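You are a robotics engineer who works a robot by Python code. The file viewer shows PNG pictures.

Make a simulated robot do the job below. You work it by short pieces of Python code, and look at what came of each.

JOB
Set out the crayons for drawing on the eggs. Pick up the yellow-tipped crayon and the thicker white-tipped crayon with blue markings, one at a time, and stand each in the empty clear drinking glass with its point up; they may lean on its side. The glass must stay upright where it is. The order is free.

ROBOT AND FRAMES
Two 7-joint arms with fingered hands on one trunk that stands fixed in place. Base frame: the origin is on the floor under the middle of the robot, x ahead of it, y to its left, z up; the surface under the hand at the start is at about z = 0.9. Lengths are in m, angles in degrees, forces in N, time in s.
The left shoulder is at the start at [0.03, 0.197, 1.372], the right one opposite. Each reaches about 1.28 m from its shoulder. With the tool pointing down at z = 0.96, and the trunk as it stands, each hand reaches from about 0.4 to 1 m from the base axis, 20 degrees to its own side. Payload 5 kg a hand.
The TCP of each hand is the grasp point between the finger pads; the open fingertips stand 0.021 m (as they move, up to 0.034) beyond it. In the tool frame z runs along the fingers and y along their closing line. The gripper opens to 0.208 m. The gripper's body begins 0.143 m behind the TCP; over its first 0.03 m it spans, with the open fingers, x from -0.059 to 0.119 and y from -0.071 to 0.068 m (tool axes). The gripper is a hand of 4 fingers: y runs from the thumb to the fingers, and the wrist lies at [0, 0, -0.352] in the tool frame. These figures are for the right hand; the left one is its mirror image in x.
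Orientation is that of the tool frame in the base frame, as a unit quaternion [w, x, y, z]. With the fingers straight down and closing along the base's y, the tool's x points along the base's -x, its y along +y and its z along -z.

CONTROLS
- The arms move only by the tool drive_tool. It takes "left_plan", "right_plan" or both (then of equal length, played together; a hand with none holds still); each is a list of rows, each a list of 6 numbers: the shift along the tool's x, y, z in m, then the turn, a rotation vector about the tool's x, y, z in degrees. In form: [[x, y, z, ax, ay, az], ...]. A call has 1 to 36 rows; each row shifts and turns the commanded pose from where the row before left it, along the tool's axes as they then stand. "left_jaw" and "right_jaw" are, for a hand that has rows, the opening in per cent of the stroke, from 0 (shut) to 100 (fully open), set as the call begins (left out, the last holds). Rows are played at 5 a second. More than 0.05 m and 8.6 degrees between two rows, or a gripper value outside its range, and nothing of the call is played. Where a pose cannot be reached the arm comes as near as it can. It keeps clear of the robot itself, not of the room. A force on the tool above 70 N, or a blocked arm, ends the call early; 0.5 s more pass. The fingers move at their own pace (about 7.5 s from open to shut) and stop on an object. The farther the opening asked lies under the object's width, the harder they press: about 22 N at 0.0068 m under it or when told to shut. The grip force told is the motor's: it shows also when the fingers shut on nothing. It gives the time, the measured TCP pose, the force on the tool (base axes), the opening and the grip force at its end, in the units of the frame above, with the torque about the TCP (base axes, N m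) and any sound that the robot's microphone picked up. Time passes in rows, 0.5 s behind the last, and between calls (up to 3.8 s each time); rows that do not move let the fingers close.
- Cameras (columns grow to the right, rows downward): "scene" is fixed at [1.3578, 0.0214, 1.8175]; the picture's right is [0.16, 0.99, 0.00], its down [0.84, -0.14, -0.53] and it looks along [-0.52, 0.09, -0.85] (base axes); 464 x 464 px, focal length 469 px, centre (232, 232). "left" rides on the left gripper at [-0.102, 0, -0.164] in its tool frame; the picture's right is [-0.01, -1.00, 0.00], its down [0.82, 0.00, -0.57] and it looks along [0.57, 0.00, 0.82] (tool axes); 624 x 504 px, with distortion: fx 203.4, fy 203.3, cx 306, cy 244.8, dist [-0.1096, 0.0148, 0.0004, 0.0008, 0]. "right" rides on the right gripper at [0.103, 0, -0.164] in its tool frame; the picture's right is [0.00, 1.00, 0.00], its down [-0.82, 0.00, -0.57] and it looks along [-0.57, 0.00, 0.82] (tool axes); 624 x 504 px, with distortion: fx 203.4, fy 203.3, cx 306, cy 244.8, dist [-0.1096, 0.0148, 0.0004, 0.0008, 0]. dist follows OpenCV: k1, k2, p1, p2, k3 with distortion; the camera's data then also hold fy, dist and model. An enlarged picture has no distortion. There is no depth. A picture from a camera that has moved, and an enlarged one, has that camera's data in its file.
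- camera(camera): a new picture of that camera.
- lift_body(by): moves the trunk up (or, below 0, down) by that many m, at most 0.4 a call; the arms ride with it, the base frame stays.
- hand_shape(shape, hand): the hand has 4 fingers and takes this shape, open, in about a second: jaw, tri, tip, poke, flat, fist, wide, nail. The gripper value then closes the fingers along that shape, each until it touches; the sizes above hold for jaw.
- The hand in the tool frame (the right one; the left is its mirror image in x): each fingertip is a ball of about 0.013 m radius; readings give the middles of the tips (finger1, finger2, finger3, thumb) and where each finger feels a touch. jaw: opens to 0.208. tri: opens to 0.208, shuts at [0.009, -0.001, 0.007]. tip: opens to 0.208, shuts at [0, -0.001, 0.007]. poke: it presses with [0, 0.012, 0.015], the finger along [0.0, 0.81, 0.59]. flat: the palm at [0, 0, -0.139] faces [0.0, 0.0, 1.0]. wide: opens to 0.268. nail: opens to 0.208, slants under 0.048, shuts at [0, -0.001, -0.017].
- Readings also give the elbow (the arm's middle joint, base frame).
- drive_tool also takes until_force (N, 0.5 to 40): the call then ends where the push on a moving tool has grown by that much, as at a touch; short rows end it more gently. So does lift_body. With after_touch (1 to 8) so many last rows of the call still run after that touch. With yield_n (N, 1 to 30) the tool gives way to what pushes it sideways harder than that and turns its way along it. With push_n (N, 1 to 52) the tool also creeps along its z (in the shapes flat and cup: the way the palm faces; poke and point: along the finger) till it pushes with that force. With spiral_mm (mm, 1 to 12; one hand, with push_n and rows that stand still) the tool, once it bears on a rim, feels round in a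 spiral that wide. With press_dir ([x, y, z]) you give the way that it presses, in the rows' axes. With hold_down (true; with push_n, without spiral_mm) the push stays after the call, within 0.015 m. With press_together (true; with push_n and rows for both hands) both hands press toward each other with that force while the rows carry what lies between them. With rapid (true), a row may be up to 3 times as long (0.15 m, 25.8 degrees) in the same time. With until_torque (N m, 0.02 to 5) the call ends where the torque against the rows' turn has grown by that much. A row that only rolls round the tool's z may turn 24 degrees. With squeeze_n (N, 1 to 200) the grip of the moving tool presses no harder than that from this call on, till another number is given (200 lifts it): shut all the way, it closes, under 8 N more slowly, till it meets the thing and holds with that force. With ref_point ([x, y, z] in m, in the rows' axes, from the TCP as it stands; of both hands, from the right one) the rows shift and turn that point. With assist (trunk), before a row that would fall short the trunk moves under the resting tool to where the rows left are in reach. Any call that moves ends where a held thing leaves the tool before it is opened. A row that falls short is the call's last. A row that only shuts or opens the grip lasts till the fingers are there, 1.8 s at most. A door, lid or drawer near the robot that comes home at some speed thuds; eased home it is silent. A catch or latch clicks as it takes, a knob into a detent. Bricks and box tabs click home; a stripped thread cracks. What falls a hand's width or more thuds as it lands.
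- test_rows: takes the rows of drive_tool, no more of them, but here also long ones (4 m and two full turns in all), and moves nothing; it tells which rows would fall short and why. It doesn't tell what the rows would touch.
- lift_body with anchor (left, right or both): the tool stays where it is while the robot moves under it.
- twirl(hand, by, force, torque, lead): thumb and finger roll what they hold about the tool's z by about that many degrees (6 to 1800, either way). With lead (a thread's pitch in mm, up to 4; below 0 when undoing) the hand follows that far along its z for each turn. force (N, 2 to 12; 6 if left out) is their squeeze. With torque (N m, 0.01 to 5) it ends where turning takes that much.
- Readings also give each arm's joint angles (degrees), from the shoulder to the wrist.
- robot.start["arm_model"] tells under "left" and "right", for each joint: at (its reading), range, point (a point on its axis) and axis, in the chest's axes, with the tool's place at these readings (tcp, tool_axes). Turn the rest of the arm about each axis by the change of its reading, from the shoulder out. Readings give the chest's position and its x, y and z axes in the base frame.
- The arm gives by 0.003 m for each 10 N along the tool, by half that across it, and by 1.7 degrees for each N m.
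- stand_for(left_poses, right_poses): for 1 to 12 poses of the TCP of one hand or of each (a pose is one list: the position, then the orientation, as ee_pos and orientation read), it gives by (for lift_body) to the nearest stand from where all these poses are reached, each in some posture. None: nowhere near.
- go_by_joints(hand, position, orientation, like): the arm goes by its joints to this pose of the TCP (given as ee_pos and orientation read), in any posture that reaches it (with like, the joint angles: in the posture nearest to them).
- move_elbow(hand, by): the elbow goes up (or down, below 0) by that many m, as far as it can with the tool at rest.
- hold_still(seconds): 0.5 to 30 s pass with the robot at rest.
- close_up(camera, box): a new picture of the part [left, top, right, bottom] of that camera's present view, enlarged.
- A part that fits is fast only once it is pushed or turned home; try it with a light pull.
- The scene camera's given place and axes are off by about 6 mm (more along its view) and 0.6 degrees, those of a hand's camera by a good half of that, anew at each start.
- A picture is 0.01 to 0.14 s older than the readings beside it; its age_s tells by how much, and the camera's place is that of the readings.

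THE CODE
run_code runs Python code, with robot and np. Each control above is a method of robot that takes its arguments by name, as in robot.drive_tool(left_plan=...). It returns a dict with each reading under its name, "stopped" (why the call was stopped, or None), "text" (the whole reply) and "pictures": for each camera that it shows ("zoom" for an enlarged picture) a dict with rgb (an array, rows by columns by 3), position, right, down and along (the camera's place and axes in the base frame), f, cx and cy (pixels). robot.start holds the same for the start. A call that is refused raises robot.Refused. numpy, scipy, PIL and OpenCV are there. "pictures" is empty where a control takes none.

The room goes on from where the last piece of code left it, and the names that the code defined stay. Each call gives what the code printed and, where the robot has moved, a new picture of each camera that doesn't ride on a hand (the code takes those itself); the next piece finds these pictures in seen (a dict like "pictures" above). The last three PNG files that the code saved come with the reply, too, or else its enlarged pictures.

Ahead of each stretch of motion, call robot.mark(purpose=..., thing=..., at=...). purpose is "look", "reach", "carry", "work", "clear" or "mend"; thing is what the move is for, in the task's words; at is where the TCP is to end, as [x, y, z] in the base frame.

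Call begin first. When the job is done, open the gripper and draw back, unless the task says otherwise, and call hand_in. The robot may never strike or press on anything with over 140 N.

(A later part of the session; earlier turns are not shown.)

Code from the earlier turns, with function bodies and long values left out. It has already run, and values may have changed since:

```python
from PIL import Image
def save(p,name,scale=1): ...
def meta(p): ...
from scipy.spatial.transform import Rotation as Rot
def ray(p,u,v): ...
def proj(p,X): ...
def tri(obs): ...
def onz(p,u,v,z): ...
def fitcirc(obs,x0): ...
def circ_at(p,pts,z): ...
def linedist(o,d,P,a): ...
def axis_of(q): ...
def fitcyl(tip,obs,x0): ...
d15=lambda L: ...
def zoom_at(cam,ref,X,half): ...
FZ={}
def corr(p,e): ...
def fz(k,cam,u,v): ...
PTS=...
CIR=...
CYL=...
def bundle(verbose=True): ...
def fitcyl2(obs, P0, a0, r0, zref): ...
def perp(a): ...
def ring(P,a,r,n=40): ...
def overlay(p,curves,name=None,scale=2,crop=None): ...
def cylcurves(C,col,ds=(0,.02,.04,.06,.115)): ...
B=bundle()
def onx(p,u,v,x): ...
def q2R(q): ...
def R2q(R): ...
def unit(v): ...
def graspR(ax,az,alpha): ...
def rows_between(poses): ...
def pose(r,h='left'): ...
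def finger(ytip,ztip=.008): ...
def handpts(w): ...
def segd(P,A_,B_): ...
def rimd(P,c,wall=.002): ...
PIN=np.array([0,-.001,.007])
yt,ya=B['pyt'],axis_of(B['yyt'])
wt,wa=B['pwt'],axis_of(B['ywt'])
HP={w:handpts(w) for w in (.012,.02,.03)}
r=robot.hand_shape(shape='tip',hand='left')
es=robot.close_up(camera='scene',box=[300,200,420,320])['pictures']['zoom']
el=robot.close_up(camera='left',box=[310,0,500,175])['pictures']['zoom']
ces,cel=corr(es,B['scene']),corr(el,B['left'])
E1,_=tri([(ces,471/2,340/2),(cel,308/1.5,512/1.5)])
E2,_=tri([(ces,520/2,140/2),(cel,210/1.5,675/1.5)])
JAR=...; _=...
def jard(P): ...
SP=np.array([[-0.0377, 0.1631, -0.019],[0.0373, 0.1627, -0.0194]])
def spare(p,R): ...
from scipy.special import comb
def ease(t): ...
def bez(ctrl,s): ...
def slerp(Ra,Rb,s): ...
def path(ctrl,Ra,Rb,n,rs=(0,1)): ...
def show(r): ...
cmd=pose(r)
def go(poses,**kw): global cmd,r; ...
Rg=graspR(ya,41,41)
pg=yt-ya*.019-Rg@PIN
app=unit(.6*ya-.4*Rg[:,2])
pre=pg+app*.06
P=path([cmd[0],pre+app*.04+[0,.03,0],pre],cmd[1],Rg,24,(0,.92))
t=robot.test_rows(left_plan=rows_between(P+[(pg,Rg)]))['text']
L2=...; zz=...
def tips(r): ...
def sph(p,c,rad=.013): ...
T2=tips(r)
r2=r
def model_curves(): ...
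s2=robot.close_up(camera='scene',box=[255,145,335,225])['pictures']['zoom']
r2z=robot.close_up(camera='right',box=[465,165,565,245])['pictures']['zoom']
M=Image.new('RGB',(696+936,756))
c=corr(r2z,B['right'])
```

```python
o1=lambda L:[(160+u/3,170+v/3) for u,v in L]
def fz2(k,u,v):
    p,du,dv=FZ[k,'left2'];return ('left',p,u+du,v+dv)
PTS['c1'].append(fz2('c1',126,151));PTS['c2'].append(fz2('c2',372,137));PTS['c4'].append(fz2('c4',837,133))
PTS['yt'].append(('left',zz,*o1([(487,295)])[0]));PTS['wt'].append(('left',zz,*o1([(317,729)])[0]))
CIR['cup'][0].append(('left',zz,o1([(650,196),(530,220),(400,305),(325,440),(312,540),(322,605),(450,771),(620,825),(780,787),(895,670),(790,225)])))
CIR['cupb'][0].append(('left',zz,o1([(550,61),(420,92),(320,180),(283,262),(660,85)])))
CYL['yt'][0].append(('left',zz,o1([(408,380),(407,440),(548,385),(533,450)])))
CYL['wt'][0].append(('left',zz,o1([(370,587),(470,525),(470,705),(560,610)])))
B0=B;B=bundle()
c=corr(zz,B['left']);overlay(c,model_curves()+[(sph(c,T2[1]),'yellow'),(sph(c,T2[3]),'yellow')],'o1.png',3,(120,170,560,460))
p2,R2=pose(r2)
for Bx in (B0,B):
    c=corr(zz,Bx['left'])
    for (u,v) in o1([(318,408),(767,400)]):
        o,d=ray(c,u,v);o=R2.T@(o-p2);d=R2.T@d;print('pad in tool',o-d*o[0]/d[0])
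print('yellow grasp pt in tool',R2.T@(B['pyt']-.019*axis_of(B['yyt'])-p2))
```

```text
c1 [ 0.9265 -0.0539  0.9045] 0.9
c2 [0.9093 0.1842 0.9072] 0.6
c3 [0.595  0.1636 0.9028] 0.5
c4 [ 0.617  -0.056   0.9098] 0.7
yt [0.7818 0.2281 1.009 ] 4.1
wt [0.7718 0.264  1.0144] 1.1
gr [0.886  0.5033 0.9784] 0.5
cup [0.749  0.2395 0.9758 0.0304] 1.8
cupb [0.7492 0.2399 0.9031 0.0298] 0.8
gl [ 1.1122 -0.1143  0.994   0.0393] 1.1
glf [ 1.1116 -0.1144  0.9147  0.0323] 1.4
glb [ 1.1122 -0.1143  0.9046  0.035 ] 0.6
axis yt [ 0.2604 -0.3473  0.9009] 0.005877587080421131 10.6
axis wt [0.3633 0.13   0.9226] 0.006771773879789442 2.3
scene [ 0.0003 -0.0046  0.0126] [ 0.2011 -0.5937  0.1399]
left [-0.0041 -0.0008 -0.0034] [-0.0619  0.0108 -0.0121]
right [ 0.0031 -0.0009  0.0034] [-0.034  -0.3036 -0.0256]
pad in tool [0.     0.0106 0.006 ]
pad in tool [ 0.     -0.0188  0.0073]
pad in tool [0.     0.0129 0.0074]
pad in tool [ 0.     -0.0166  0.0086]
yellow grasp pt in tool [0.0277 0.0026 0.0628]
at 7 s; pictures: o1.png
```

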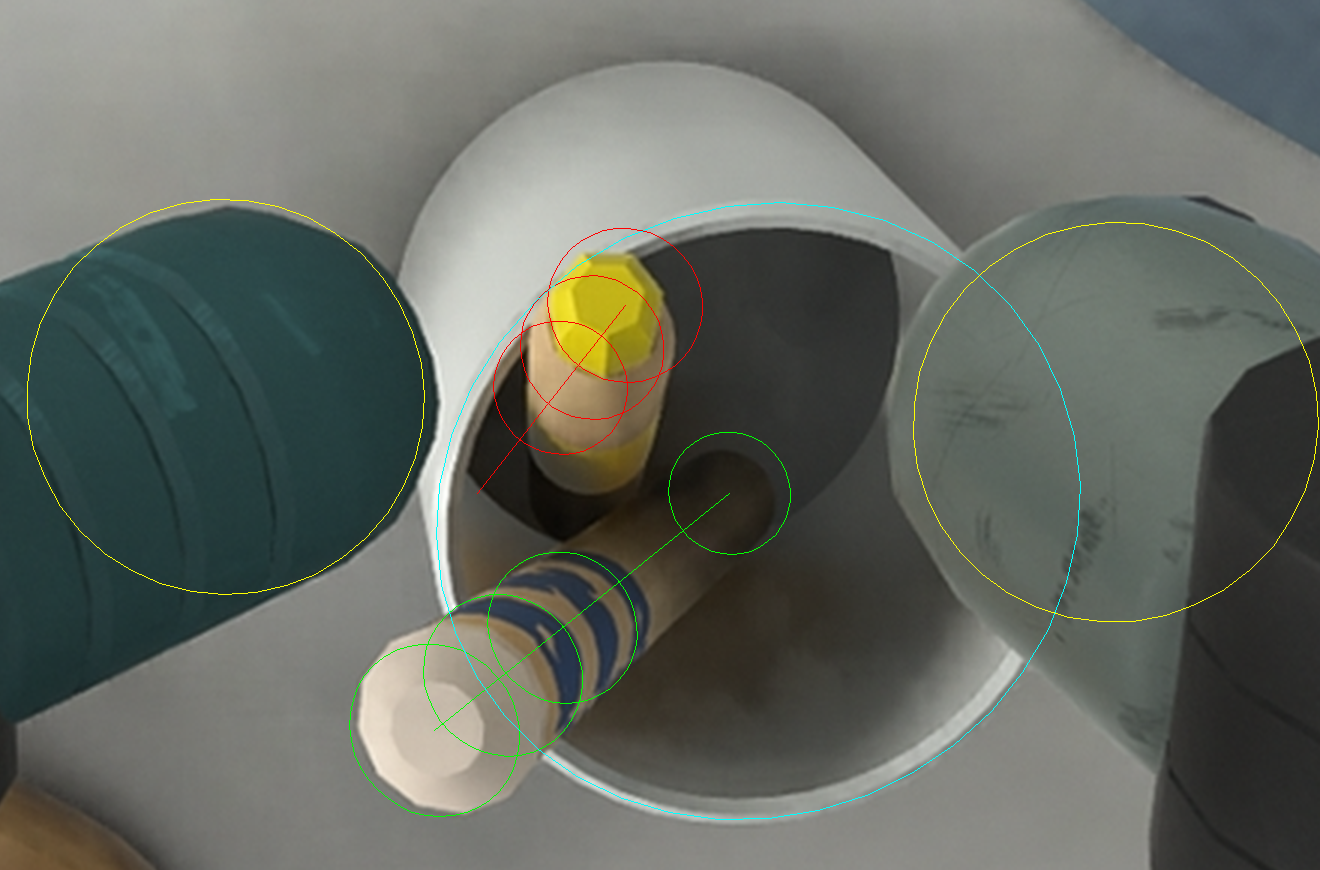

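```python
CYLall=CYL;CYL={}
B=bundle()
def refit():
    for k in ('yt','wt'):
        obs=[(corr(p,B[c]),pts[:len(pts)//2],pts[len(pts)//2:]) for c,p,pts in CYLall[k][0]]
        F=fitcyl2(obs,B['p'+k],B0['y'+k],.0065,B['p'+k][2]);print(k,F)
        B['p'+k]=F[0];B['y'+k]=np.r_[F[1][:2]/F[1][2],F[2]]
refit()
c=corr(zz,B['left']);overlay(c,model_curves()+[(sph(c,T2[1]),'yellow'),(sph(c,T2[3]),'yellow')],'o1.png',3,(120,170,560,460))
for (u,v) in o1([(318,408),(767,400)]):
    o,d=ray(c,u,v);o=R2.T@(o-p2);d=R2.T@d;print('pad in tool',o-d*o[0]/d[0])
print('yellow grasp pt in tool',R2.T@(B['pyt']-.019*axis_of(B['yyt'])-p2))
```

```text
c1 [ 0.9271 -0.0559  0.9033] 0.5
c2 [0.9099 0.1833 0.906 ] 0.5
c3 [0.594  0.163  0.9015] 0.1
c4 [ 0.616  -0.0577  0.9077] 0.5
yt [0.7837 0.2284 1.0081] 0.7
wt [0.772  0.2636 1.0138] 0.7
gr [0.8866 0.5036 0.9753] 0.3
cup [0.7491 0.2391 0.9748 0.0305] 1.1
cupb [0.7493 0.2393 0.9019 0.03  ] 0.7
gl [ 1.1133 -0.1165  0.9931  0.0394] 1.0
glf [ 1.1126 -0.1166  0.9135  0.0324] 1.4
glb [ 1.1131 -0.1165  0.9035  0.0351] 0.6
scene [-0.0013 -0.0008  0.0114] [ 0.3415 -0.5898  0.2254]
left [-0.0038 -0.0003 -0.0032] [ 0.1443 -0.0557  0.036 ]
right [ 0.     -0.0001  0.0022] [ 0.088  -0.247  -0.0209]
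yt (array([0.7834, 0.228 , 1.0081]), array([ 0.3559, -0.2821,  0.8909]), np.float64(0.006258885165964867), array([ 0.5,  0.5,  0.2,  0.3, -0. , -0. ,  0. ,  0.3,  0.5,  0.2,  0.5,
       -0.1,  0.2,  0.3,  0.2,  0.3,  0. , -0.1]))
wt (array([0.7718, 0.2643, 1.0138]), array([0.3626, 0.1364, 0.9219]), np.float64(0.00679776674468144), array([-0.3,  0.5,  0.9, -0.4,  0. ,  0.7,  0.9, -1.2,  0.5,  0.4, -0.7,
        0. ,  0.1,  0.4, -0.3,  0.3,  0.1, -0.8]))
pad in tool [0.     0.0129 0.0077]
pad in tool [ 0.     -0.0167  0.0089]
yellow grasp pt in tool [0.0271 0.0016 0.0638]
at 7 s; pictures: o1.png
```

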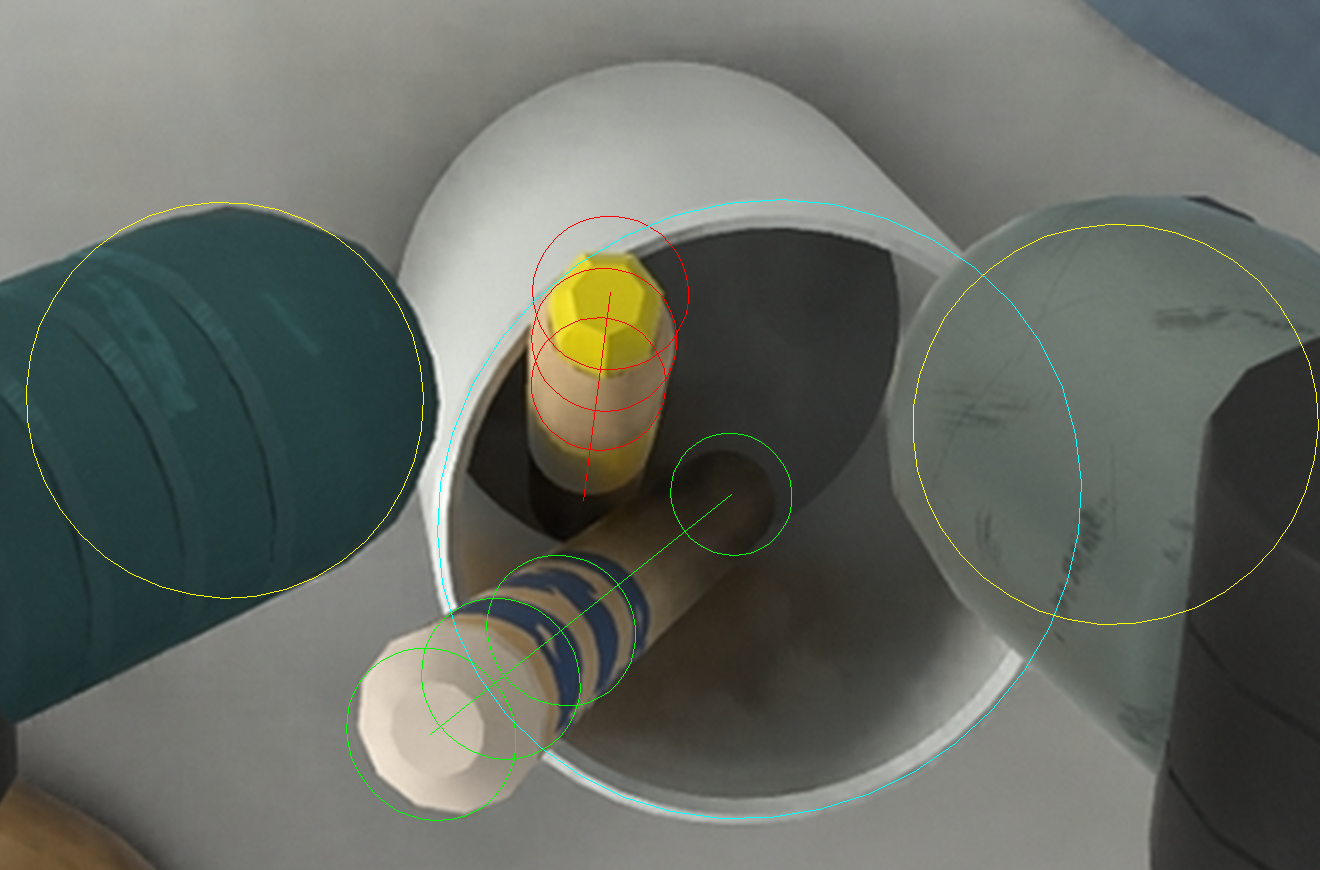

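```python
yt,ya=B['pyt'],axis_of(B['yyt']);wt,wa=B['pwt'],axis_of(B['ywt'])
PIN=np.array([0,-.0018,.008])
p,R=pose(r);Rg=R;pg=yt-ya*.019-Rg@PIN
robot.mark(purpose='reach',thing='yellow-tipped crayon',at=[float(v) for v in pg])
go(path([p,pg],R,Rg,10),until_force=5)
def look3(X,name='o',extra=[],half=45):
    T=tips(r);out={}
    for i,cam in enumerate(('left','scene','right')):
        f=robot.camera(camera=cam)['pictures'][cam];z=zoom_at(cam,f,X,half);c=corr(z,B[cam]);out[cam]=c
        overlay(c,extra+[(sph(c,T[1]),'yellow'),(sph(c,T[3]),'yellow'),(T[[1,3]],'yellow')],f'{name}{i}.png',2 if cam=='scene' else 1.5)
    return out
V=look3(pg,extra=[(ring(yt-.019*ya,ya,.0062),'red')])
```

```text
clock: 9.9
left_ee_pos: [0.7782, 0.2351, 0.9973]
left_orientation: [0.091, 0.403, 0.905, -0.106]
left_ft_force: [-0.4, 0.2, -0.3]
left_moment: [-0.02, 0.02, -0.01]
left_gripper_width: 0.029
left_gripper_force: 0.1
left_shape: tip
left_fingertips: [[-0.0365, 0.1642, -0.0197], [0.0003, 0.0269, 0.009], [0.0371, 0.1653, -0.0201], [0.0001, -0.0312, 0.006]]
left_joint angles: [14.1, 47.4, 5.4, 87.1, -12.1, 40.6, 39.3]
left_elbow: [0.4007, 0.3821, 1.6164]
left joints allow a turn about the tool's z of: [240.0, -180.0]
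trunk travel left (down, up): [-0.225, 0.265]
chest position: [0.0056, -0.0, 1.3708]
stopped None
err [ 0.0009 -0.0015 -0.0014] [-0.1611  0.1959 -0.033 ]
at 10 s; pictures: scene, o0.png, o1.png, o2.png
```

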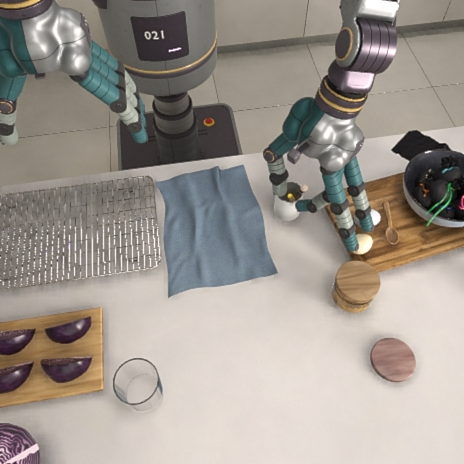

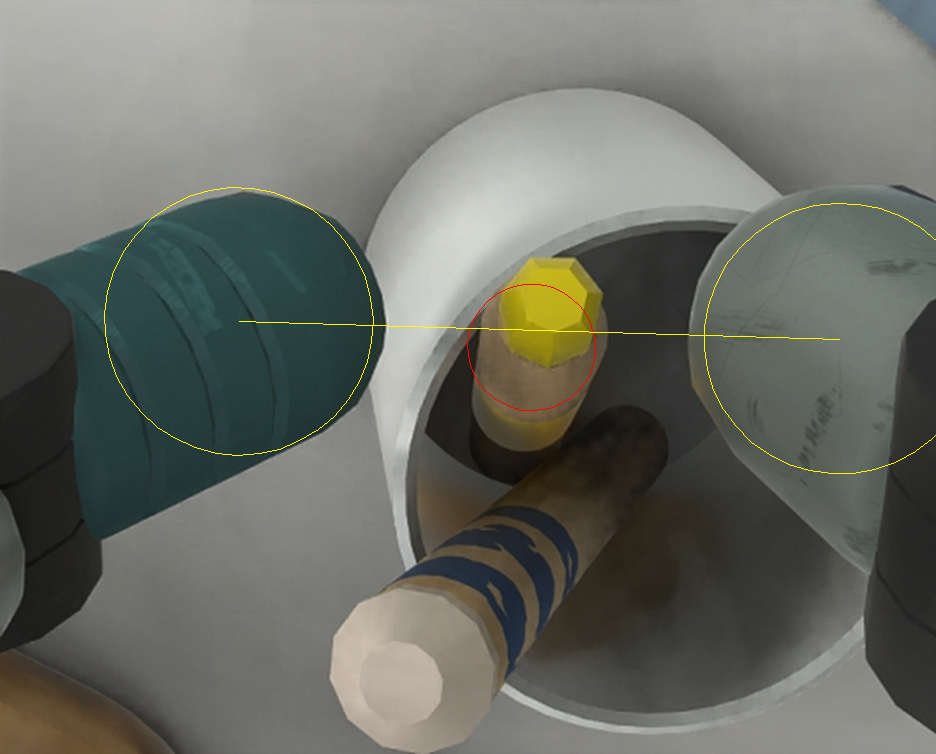

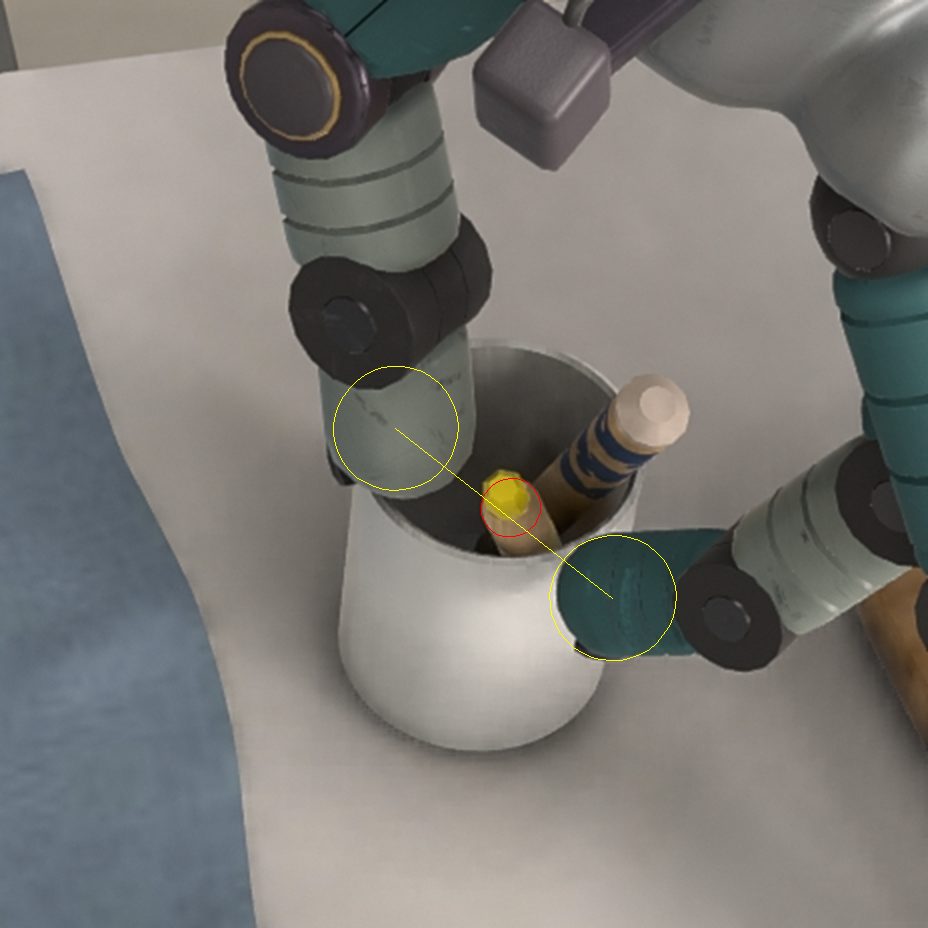

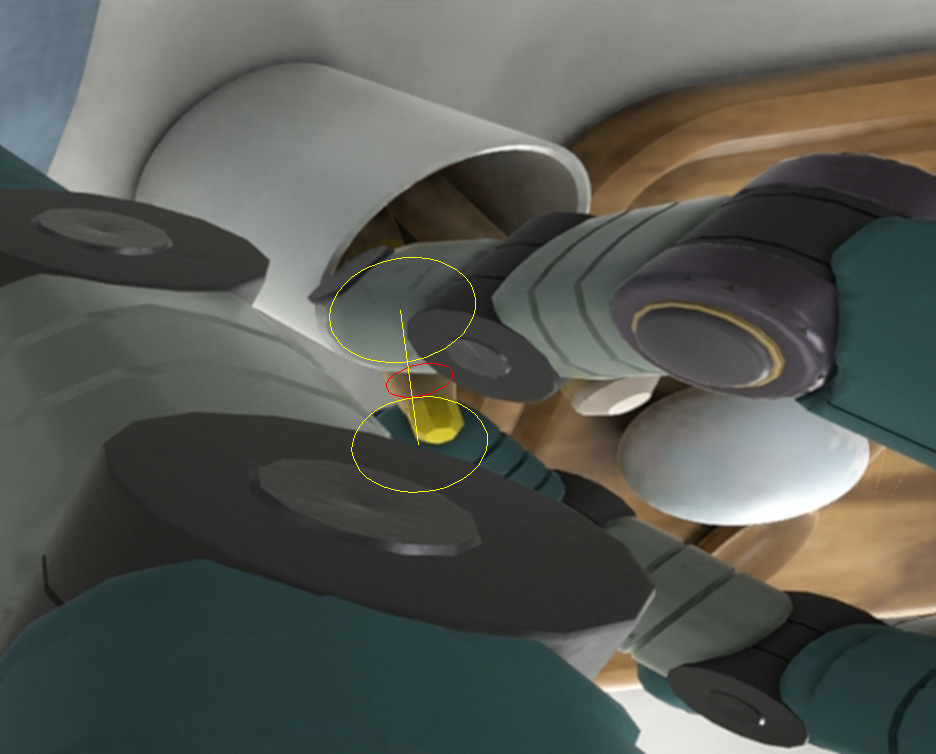

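```python
r=robot.drive_tool(left_plan=[[.0009,0,-.0009,0,0,0]]+[[0]*6]*4,left_jaw=0,squeeze_n=10);show(r)
V=look3(pg,extra=[(ring(yt-.019*ya,ya,.0062),'red')])
```

```text
clock: 11.4
left_ee_pos: [0.7779, 0.2359, 0.9972]
left_orientation: [0.091, 0.403, 0.905, -0.106]
left_ft_force: [1.1, -0.1, -1.1]
left_mean force: [-0.19, 0.1, 0.16]
left_moment: [-0.03, 0.0, -0.02]
left_gripper_width: 0.0087
left_gripper_force: 9.6
left_shape: tip
left_fingertips: [[-0.0371, 0.1473, -0.0051], [0.0001, 0.0153, 0.0085], [0.0367, 0.1471, -0.0045], [-0.0005, -0.0211, 0.0057]]
left_touch: [-, [0.0006, 0.0044, 0.0085], -, [-0.0012, -0.0085, 0.0063]]
left_joint angles: [14.2, 47.2, 5.4, 87.3, -12.1, 40.6, 39.3]
left_elbow: [0.3965, 0.3776, 1.6165]
left joints allow a turn about the tool's z of: [240.0, -180.0]
trunk travel left (down, up): [-0.225, 0.265]
chest position: [0.0057, -0.0001, 1.3708]
stopped None
at 11 s; pictures: scene, o0.png, o1.png, o2.png
```

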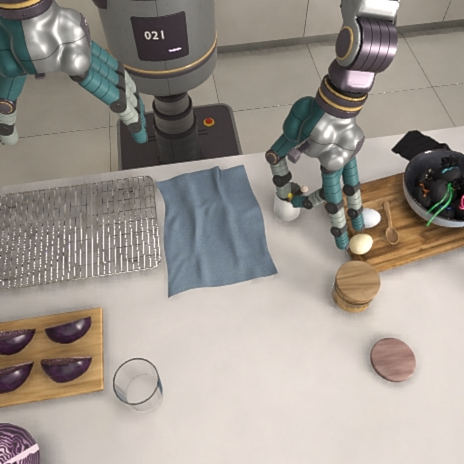

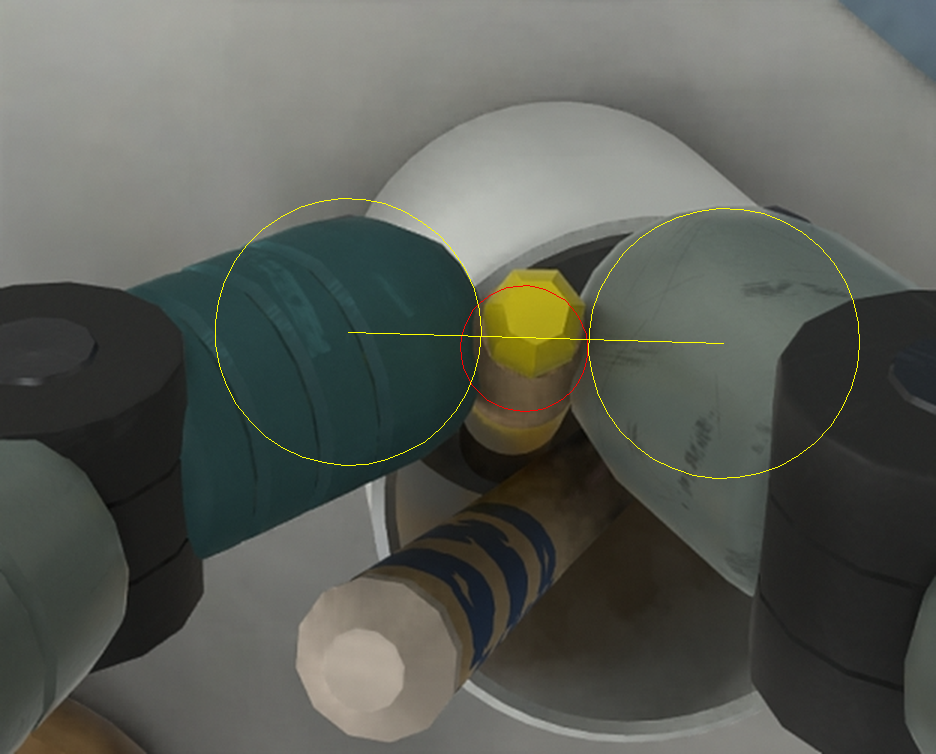

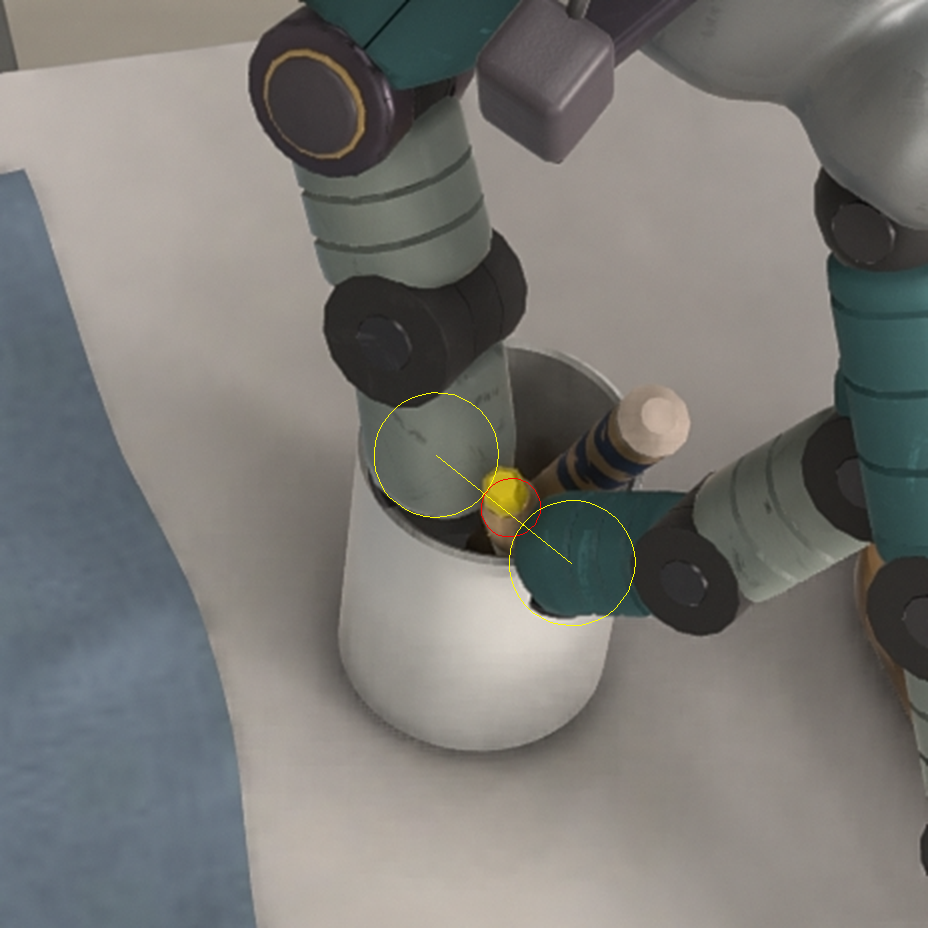

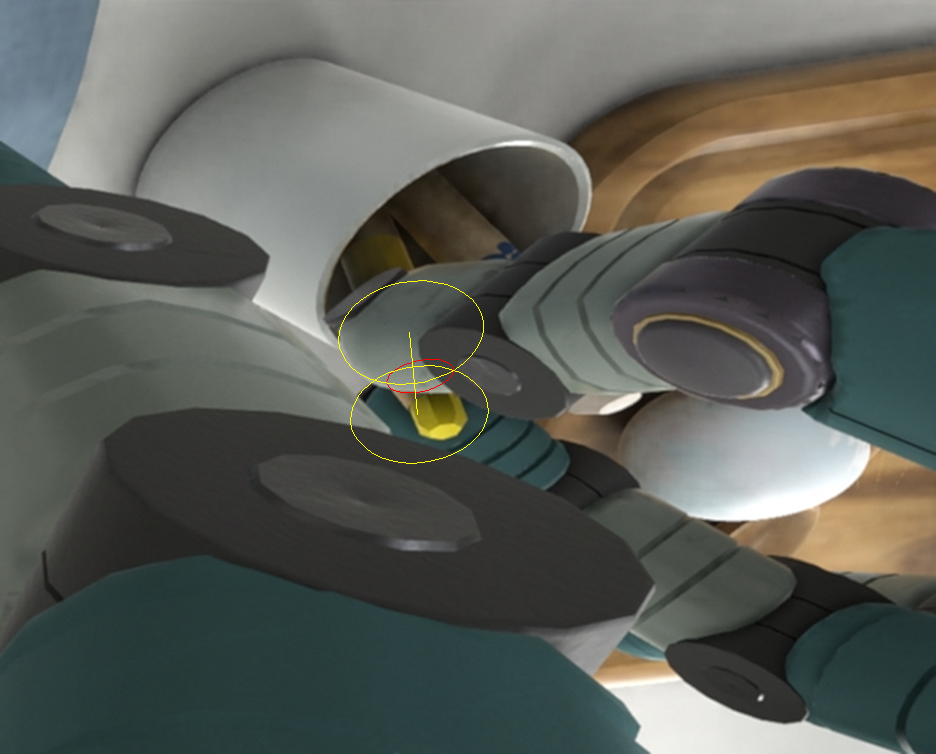

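```python
G=B['cgl'].copy();GF=B['cglf'].copy()
p,R=pose(r);a_t=R.T@ya;PINH=np.array([0,-.002,.0075]);print('axis in tool',a_t)
pr,Rr=pose(r,'right')
RH=np.array([[x,y,z,rad] for x in (-.037,0,.037) for y,z,rad in ((.117,.008,.014),(.113,-.028,.018),(.096,-.08,.022),(.072,-.11,.02),(.048,-.145,.03),(.03,-.19,.045))]+[[0,0,z,.065] for z in (-.25,-.3,-.35)])
RHP=pr+RH[:,:3]@Rr.T
SH=np.array([.03,.197,1.372])
def armclear(p,R):
    w=p-.352*R[:,2]
    return min((segd(RHP,SH,w)-RH[:,3]-.065).min(),(segd(RHP,w,p-.13*R[:,2])-RH[:,3]-.075).min()),np.linalg.norm(w-SH)
def align(a_t,aw,az):
    # tool rotation taking a_t to aw with closing line at azimuth az
    yw=graspR(aw,az,0)[:,1];y0=unit(np.array([0,1.,0])-a_t*a_t[1])
    return np.c_[np.cross(yw,aw),yw,aw]@np.c_[np.cross(y0,a_t),y0,a_t].T
def leanv(l,az): return np.array([np.sin(np.radians(l))*np.cos(np.radians(az)),np.sin(np.radians(l))*np.sin(np.radians(az)),np.cos(np.radians(l))])
for az in (52,58,64):
  for l in (4,7,10):
    Rp=align(a_t,leanv(l,az+90),az);top=np.array([G[0],G[1],1.113])-Rp@PINH;low=top-[0,0,.106]
    print(az,l,np.round(armclear(top,Rp),3),np.round(armclear(low,Rp),3),robot.test_rows(left_plan=rows_between([(p,R),(p+ya*.12,R),(top,Rp),(low,Rp)]))['text'].split('\n')[0])
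```

```text
axis in tool [-0.6573 -0.0235 -0.7533]
52 4 [0.091 0.9  ] [0.064 0.907] every row is in reach
52 7 [0.09  0.889] [0.064 0.898] every row is in reach
52 10 [0.089 0.879] [0.066 0.889] every row is in reach
58 4 [0.074 0.888] [0.045 0.895] every row is in reach
58 7 [0.071 0.877] [0.044 0.885] every row is in reach
58 10 [0.069 0.866] [0.044 0.876] every row is in reach
64 4 [0.057 0.88 ] [0.024 0.887] every row is in reach
64 7 [0.052 0.867] [0.022 0.876] every row is in reach
64 10 [0.047 0.856] [0.02  0.867] every row is in reach
at 11 s; pictures: scene
```

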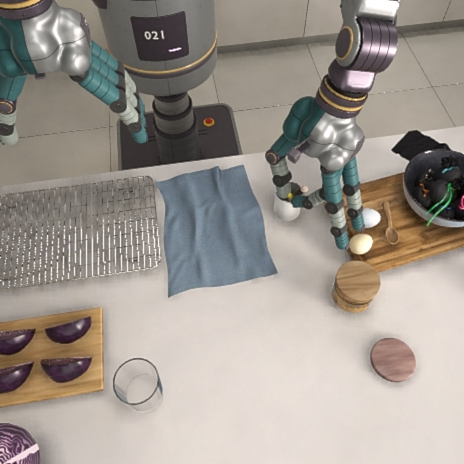

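```python
def chain(segs,Ra,Rb,n,rot,speed):
    # segs: bezier control lists; rot: (s0,s1) arc lengths (negative = from the end); speed(s,L): relative speed
    P=np.vstack([[bez(c,s) for s in np.linspace(0,1,300)[(i>0):]] for i,c in enumerate(segs)])
    l=np.r_[0,np.cumsum(np.linalg.norm(np.diff(P,axis=0),axis=1))];L=l[-1]
    m=(l[1:]+l[:-1])/2;t=np.r_[0,np.cumsum(np.diff(l)/speed(m,L))];t/=t[-1]
    s0,s1=[v if v>=0 else L+v for v in rot];out=[]
    for u in np.linspace(0,1,n+1):
        s=np.interp(u,t,l);f=np.clip((s-s0)/(s1-s0),0,1)
        out.append((np.array([np.interp(s,l,P[:,k]) for k in range(3)]),slerp(Ra,Rb,.5*f+.5*ease(f))))
    return out
carry_speed=lambda s,L:np.minimum(np.minimum(np.sqrt(2*.12*s),np.interp(s,[0,.07,.2],[.06,.075,.19])),np.sqrt(2*.18*(L-s)))+.003
Rp=align(a_t,leanv(7,148),58);top=np.array([G[0],G[1],1.115])-Rp@PINH
ex=unit(ya+[0,0,.04]);p1=p+ex*.09
P=chain([[p,p1],[p1,p1+ex*.09,top+[-.05,.05,.03],top]],R,Rp,30,(.09,-.03),carry_speed)
rows=np.array(rows_between(P));print(np.linalg.norm(rows[:,:3],axis=1).round(3),np.linalg.norm(rows[:,3:],axis=1).max())
print('min arm clearance',min(armclear(*q)[0] for q in P))
t=robot.test_rows(left_plan=rows.tolist())['text'];print(t)
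if t.startswith('every row'):
    robot.mark(purpose='carry',thing='yellow-tipped crayon',at=[float(v) for v in top-[0,0,.107]])
    go(P)
    p,R=pose(r);pin=p+R@PINH;aw=R@a_t
    ex_c=[(ring(pin+aw*d,aw,.0062),'red') for d in (.019,-.094)]+[(ring(G[:3],np.array([0,0,1.]),G[3]),'cyan'),(ring(GF[:3],np.array([0,0,1.]),GF[3]),'cyan')]
    V=look3(pin-aw*.07,extra=ex_c,half=50)
```

```text
[0.003 0.006 0.009 0.01  0.01  0.011 0.011 0.011 0.013 0.014 0.016 0.019
 0.021 0.024 0.028 0.029 0.029 0.029 0.029 0.029 0.029 0.029 0.029 0.028
 0.025 0.02  0.016 0.012 0.008 0.004] 3.2464483360926337
min arm clearance 0.0721694058870121
every row is in reach
left fingertips at the last pose, as now bent (base frame): [[1.204, 0.002, 1.15], [1.121, -0.102, 1.116], [1.162, 0.027, 1.095], [1.1, -0.132, 1.119]]
clock: 18.6
left_ee_pos: [1.1069, -0.112, 1.1228]
left_orientation: [0.391, 0.25, 0.877, -0.123]
left_ft_force: [-0.6, -0.5, -0.6]
left_moment: [-0.01, 0.0, 0.05]
left_gripper_width: 0.0087
left_gripper_force: 10.4
left_shape: tip
left_fingertips: [[-0.0374, 0.14, 0.0002], [0.0001, 0.0153, 0.0085], [0.037, 0.1396, -0.0003], [-0.0005, -0.0211, 0.0057]]
left_touch: [-, [-0.0001, 0.0046, 0.0076], -, [-0.0014, -0.0073, 0.0062]]
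left_joint angles: [-7.5, 69.8, 5.9, 51.4, -3.4, 18.8, 61.1]
left_elbow: [0.4891, 0.1761, 1.5086]
left joints allow a turn about the tool's z of: [260.0, -140.0]
trunk travel left (down, up): [-0.225, 0.265]
chest position: [0.0062, -0.0004, 1.3705]
stopped None
err [-0.0028 -0.0002  0.0028] [-0.0038 -0.3349 -0.1729]
at 19 s; pictures: scene, o0.png, o1.png, o2.png
```

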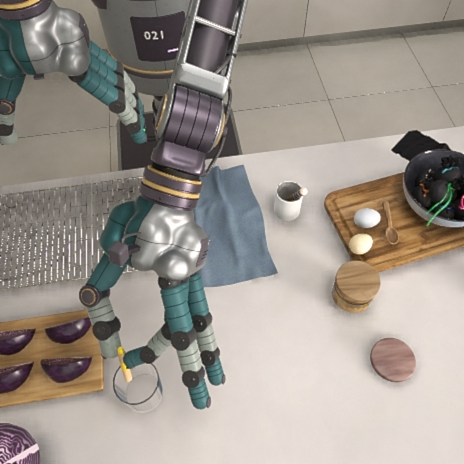

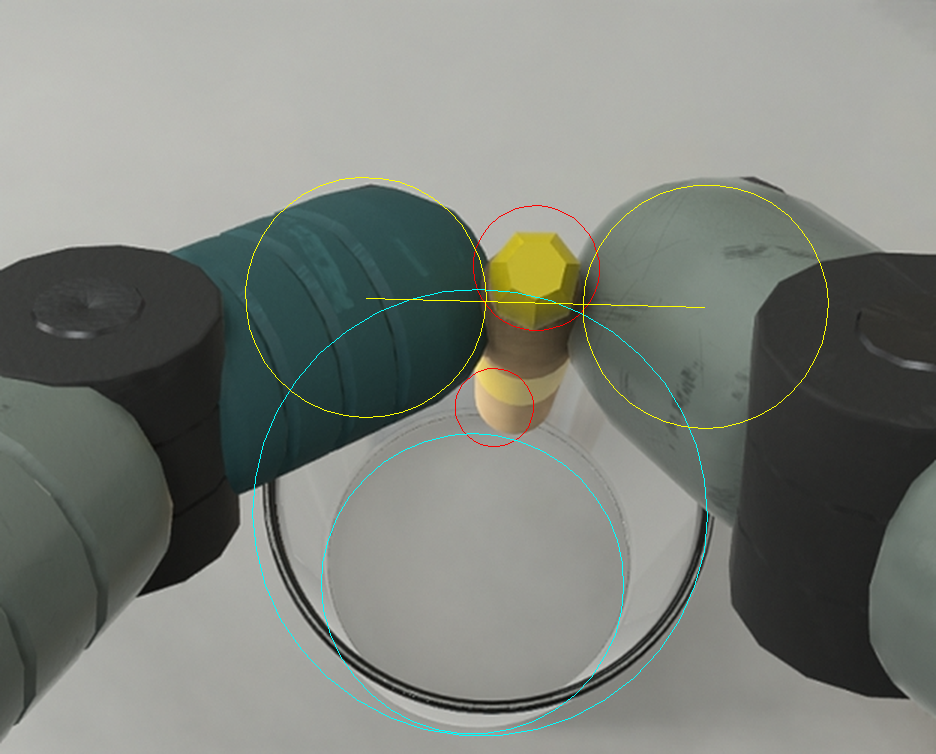

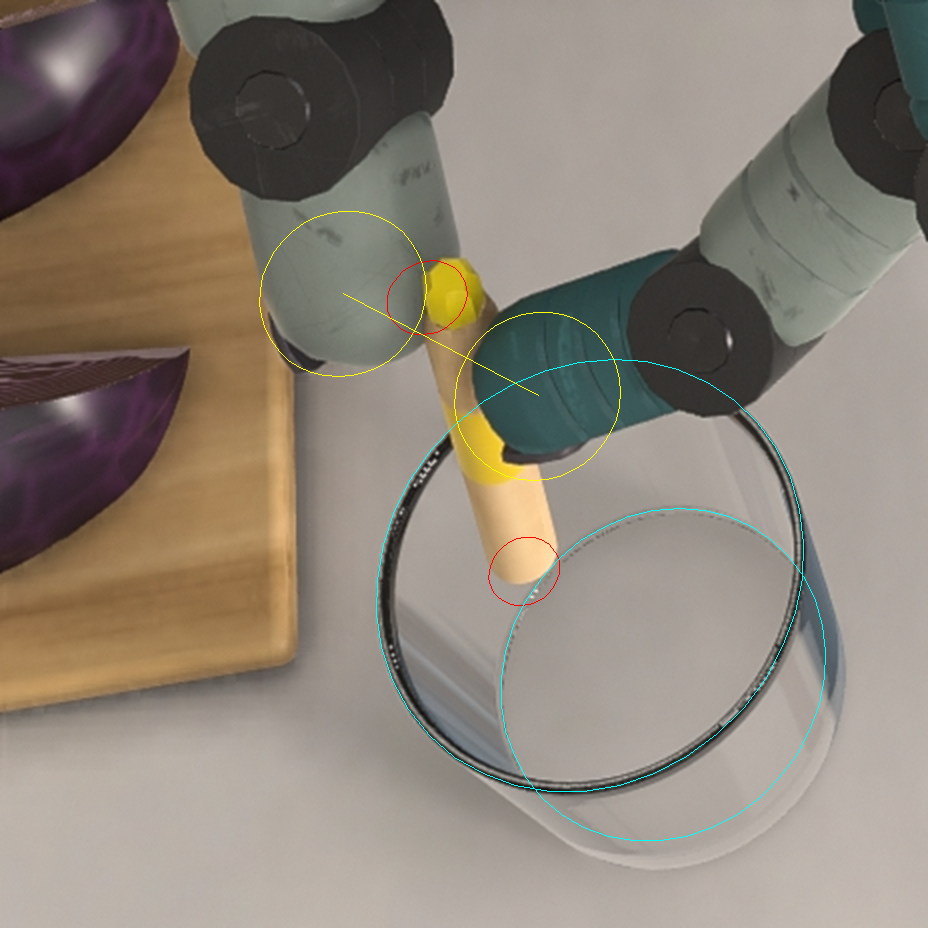

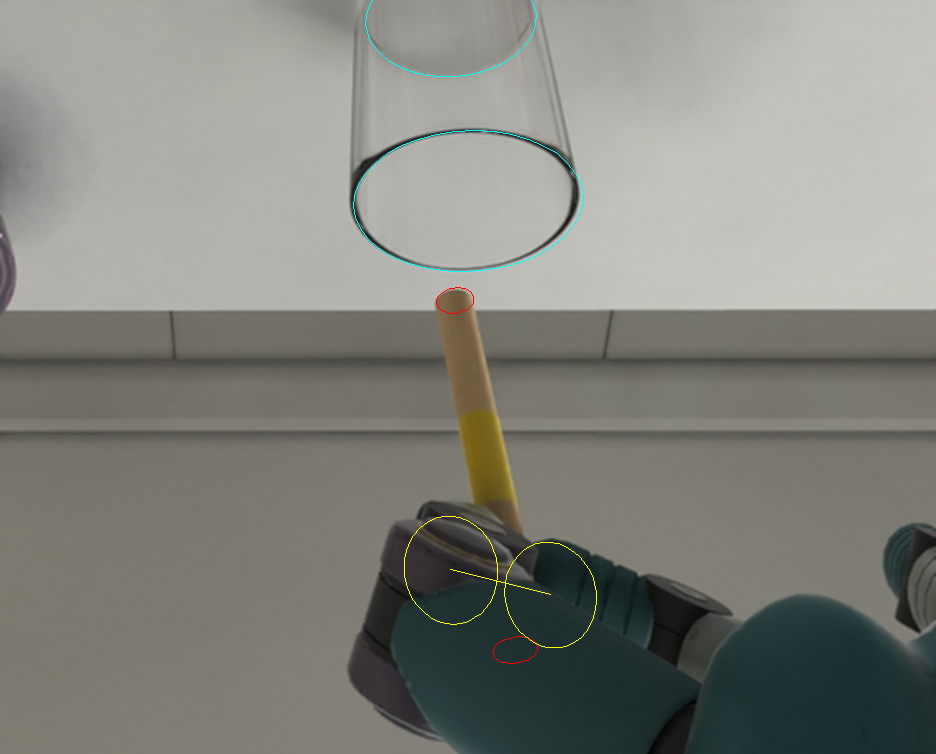

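```python
bot,e=tri([(V['scene'],520/2,549/2),(V['right'],456/1.5,303/1.5)]);print('bottom',bot,e,'model',pin-aw*.094)
rim_l=d15([(262,490),(285,590),(370,683),(490,714),(600,682),(685,605),(714,515)])
fl_l=d15([(328,560),(350,480),(420,420),(580,440),(630,550)])
print(circ_at(V['left'],rim_l,G[2]),circ_at(V['left'],fl_l,GF[2]),G,GF)
print('pin',pin,'drop',bot[2]-GF[2],'pin above rim then',pin[2]-(bot[2]-GF[2])-G[2])
```

```text
bottom [ 1.1175 -0.123   1.0275] [array([ 0., -0.,  0.]), array([-0.,  0., -0.])] model [ 1.1208 -0.1229  1.0246]
[ 1.1157 -0.1197  0.0394  0.0005] [ 1.117  -0.1213  0.0326  0.0006] [ 1.1133 -0.1165  0.9931  0.0394] [ 1.1126 -0.1166  0.9135  0.0324]
pin [ 1.1105 -0.1168  1.1179] drop 0.11393911426636327 pin above rim then 0.01080241426893691
at 19 s; pictures: none, as the robot has not moved
```

```python
OFF=np.array([.0028,-.0035,0])   # scene frame -> left-arm reading frame near the glass
sc=dict(V['scene']);sc['position']=sc['position']+OFF
for n,l_,s_ in (('finger',(88,308),(700,340)),('thumb',(918,325),(272,110)),('tip',(535,265),(447,285))):
    X,e=tri([(V['left'],l_[0]/1.5,l_[1]/1.5),(sc,s_[0]/2,s_[1]/2)]);print(n,R.T@(X-p),e[0])
    o,d=ray(V['left'],l_[0]/1.5,l_[1]/1.5);o=R.T@(o-p);d=R.T@d
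    print('  on x=-.016',o+d*(-.016-o[0])/d[0])
GL=np.array([1.116,-.120,G[2],G[3]])
def handpts2(open_):
    out=[]
    for tipc,j,rad,sg in (((.0153,.0085),(.039,-.011),.014,1),((-.0211,.0057),(-.043,-.016),.016,-1)):
        for t in np.linspace(0,1,10):
            q=np.array(tipc)*(1-t)+np.array(j)*t;out.append([0,q[0]+sg*open_/2,q[1],rad])
        for x in (-.015,0,.015):
            for an in np.linspace(0,2*np.pi,24): out.append([x,j[0]+sg*open_/2+(rad-.001)*np.cos(an),j[1]+(rad-.001)*np.sin(an),0])
    return np.array(out)
dv=unit([R[0,2],R[1,2],0])
for fw in (0,.005,.01):
    for dz in (0,.003,.005):
        pp=np.r_[GL[:2],G[2]+.011+dz]+dv*fw-R@PINH
        print(fw,dz,[round(1000*(rimd(pp+H[:,:3]@R.T,GL)-H[:,3]).min(),1) for H in (handpts2(0),handpts2(.012))])
```

```text
finger [-0.0125  0.0402 -0.0144] [ 0. -0.  0.]
  on x=-.016 [-0.016   0.0388 -0.0203]
thumb [-0.0162 -0.0366 -0.0231] [-0.0001 -0.0004  0.0001]
  on x=-.016 [-0.016  -0.0362 -0.0231]
tip [-0.0119 -0.0025 -0.0051] [-0.     -0.0001  0.    ]
  on x=-.016 [-0.016  -0.0021 -0.0124]
0 0 [np.float64(3.2), np.float64(1.2)]
0 0.003 [np.float64(6.2), np.float64(3.9)]
0 0.005 [np.float64(8.2), np.float64(5.5)]
0.005 0 [np.float64(3.1), np.float64(1.3)]
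0.005 0.003 [np.float64(5.8), np.float64(3.7)]
0.005 0.005 [np.float64(7.8), np.float64(5.4)]
0.01 0 [np.float64(2.7), np.float64(0.6)]
0.01 0.003 [np.float64(5.7), np.float64(3.0)]
0.01 0.005 [np.float64(7.7), np.float64(4.7)]
at 19 s; pictures: none, as the robot has not moved
```

```python
low=np.r_[GL[:2],G[2]+.0135]-R@PINH
robot.mark(purpose='carry',thing='yellow-tipped crayon',at=[float(v) for v in low])
go(path([p,np.r_[low[:2],p[2]-.04],low],R,R,12),until_force=3)
p,R=pose(r);pin=p+R@PINH;print(pin)
V=look3(pin-aw*.03,extra=[(ring(G[:3],np.array([0,0,1.]),G[3]),'cyan'),(ring(GF[:3],np.array([0,0,1.]),GF[3]),'cyan')],half=55)
```

```text
clock: 23.6
left_ee_pos: [1.1113, -0.1156, 1.0109]
left_orientation: [0.391, 0.251, 0.877, -0.124]
left_ft_force: [0.0, -0.3, -0.2]
left_moment: [-0.01, 0.04, 0.01]
left_gripper_width: 0.0087
left_gripper_force: 9.6
left_shape: tip
left_fingertips: [[-0.0374, 0.14, 0.0002], [0.0001, 0.0153, 0.0085], [0.037, 0.1396, -0.0003], [-0.0005, -0.0211, 0.0057]]
left_touch: [-, [0.0004, 0.0055, 0.0081], -, [-0.0011, -0.0076, 0.0058]]
left_joint angles: [-4.5, 79.4, 8.3, 45.9, -3.0, 15.1, 56.4]
left_elbow: [0.5086, 0.1715, 1.4286]
left joints allow a turn about the tool's z of: [260.0, -150.0]
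trunk travel left (down, up): [-0.225, 0.265]
chest position: [0.0064, -0.0004, 1.3705]
stopped None
err [-0.0011 -0.0004 -0.0007] [-0.0557  0.0146 -0.1453]
[ 1.1149 -0.1204  1.006 ]
at 24 s; pictures: scene, o0.png, o1.png, o2.png
```

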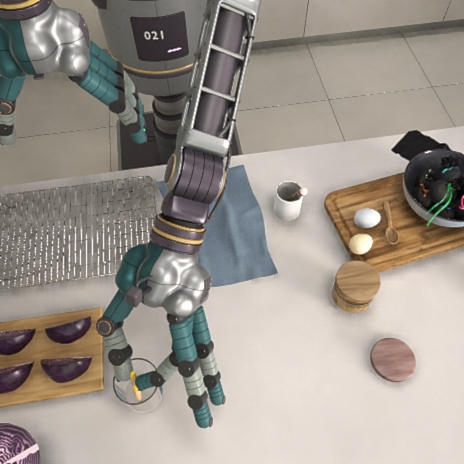

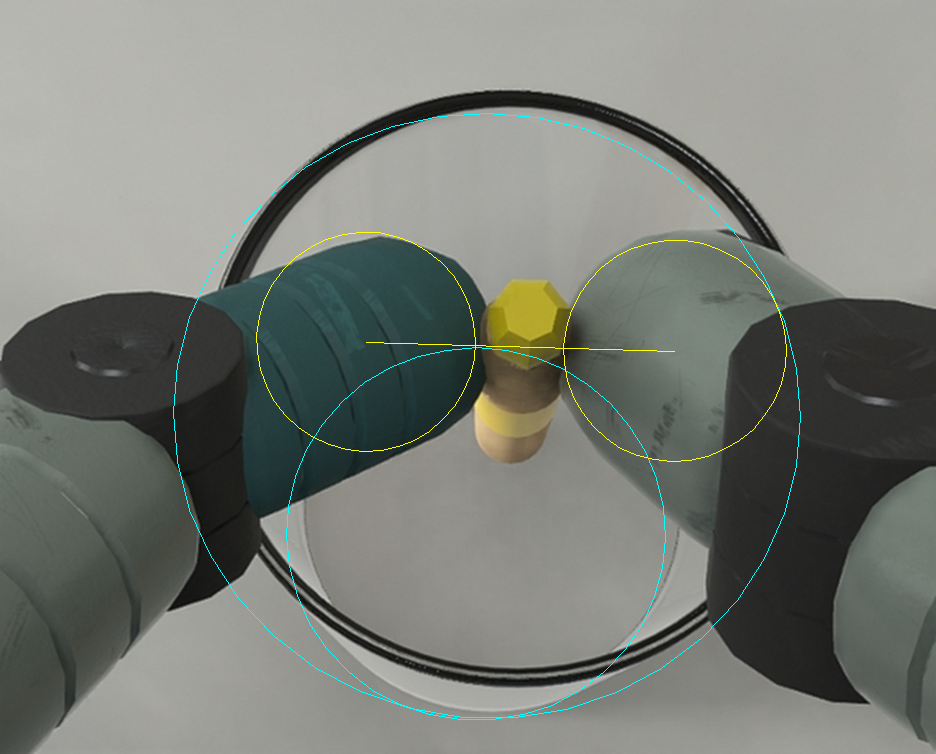

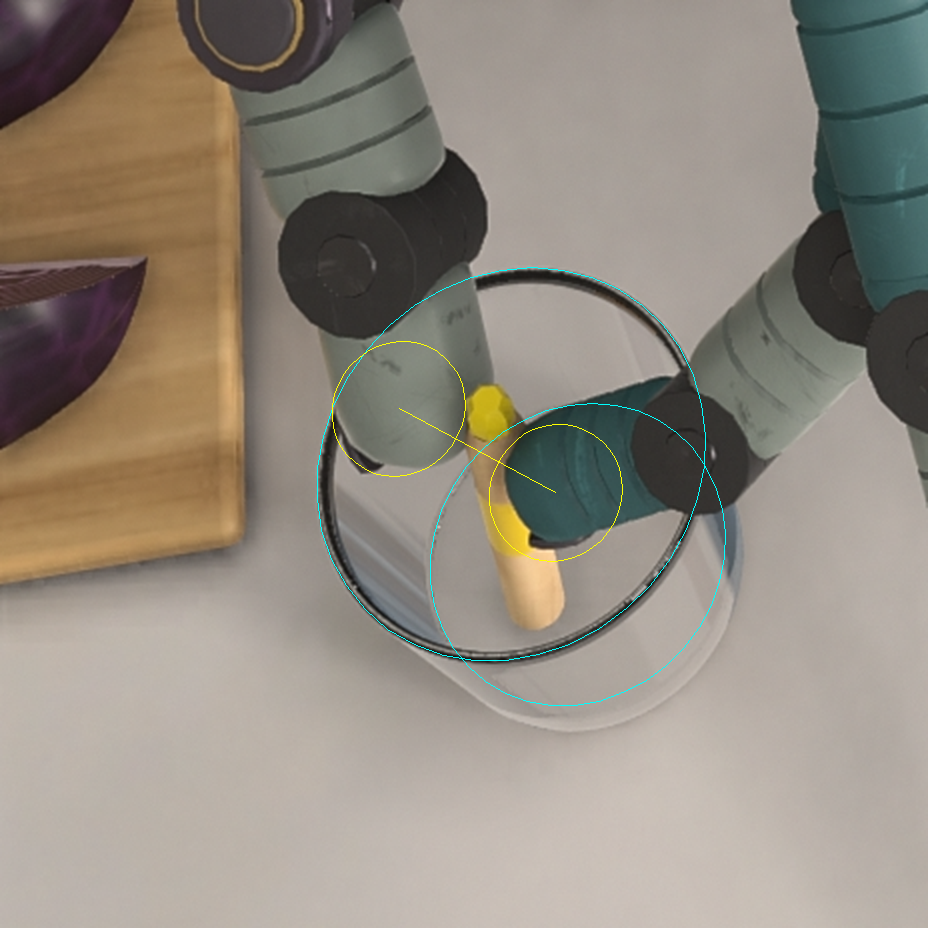

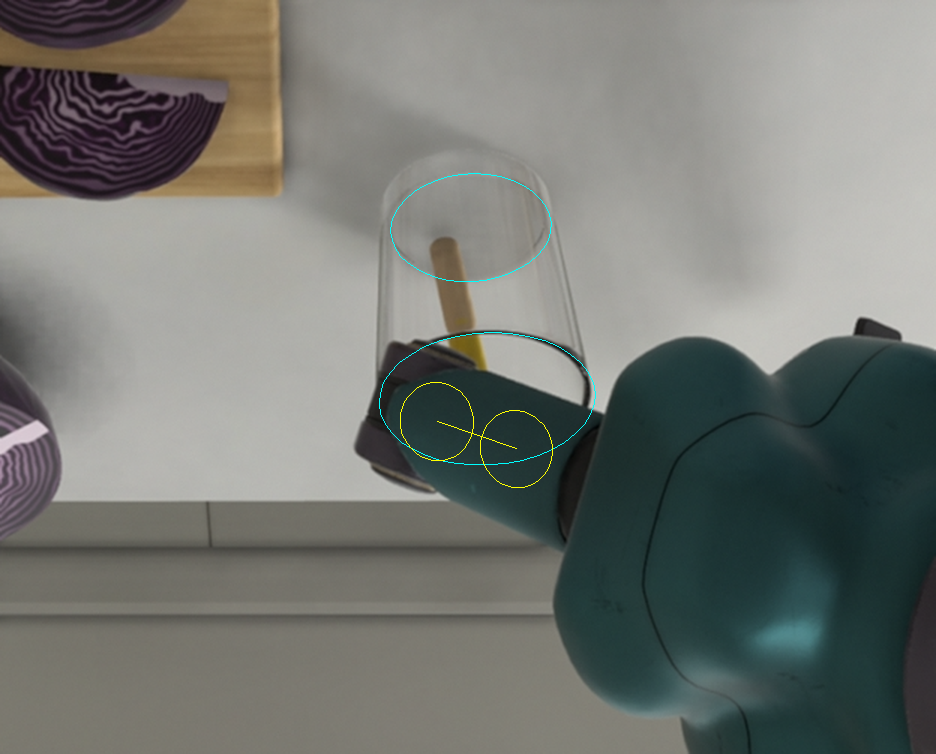

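```python
print('bottom',tri([(V['scene'],537/2,602/2),(V['right'],444/1.5,247/1.5)]))
s3=robot.close_up(camera='scene',box=[250,162,330,242])['pictures']['zoom'];cs3=corr(s3,B['scene'])
r3=robot.close_up(camera='right',box=[455,168,535,233])['pictures']['zoom'];cr3=corr(r3,B['right'])
cvs=cylcurves((wt,wa,.007),'lime',(0,.115))+[(ring(B['ccup'][:3],np.array([0,0,1.]),B['ccup'][3]),'cyan')]
overlay(cs3,cvs,'o1.png',3.5,(110,90,370,350));overlay(cr3,cvs,'o2.png',1.5)
e2=robot.close_up(camera='scene',box=[300,200,420,320])['pictures']['zoom']
Image.fromarray(np.hstack([es['rgb'],e2['rgb']])).save('e.png')
```

```text
bottom (array([ 1.1222, -0.1266,  0.9143]), [array([ 0.0001, -0.0005,  0.0001]), array([-0.0001,  0.0005, -0.0001])])
at 24 s; pictures: o1.png, o2.png, e.png
```

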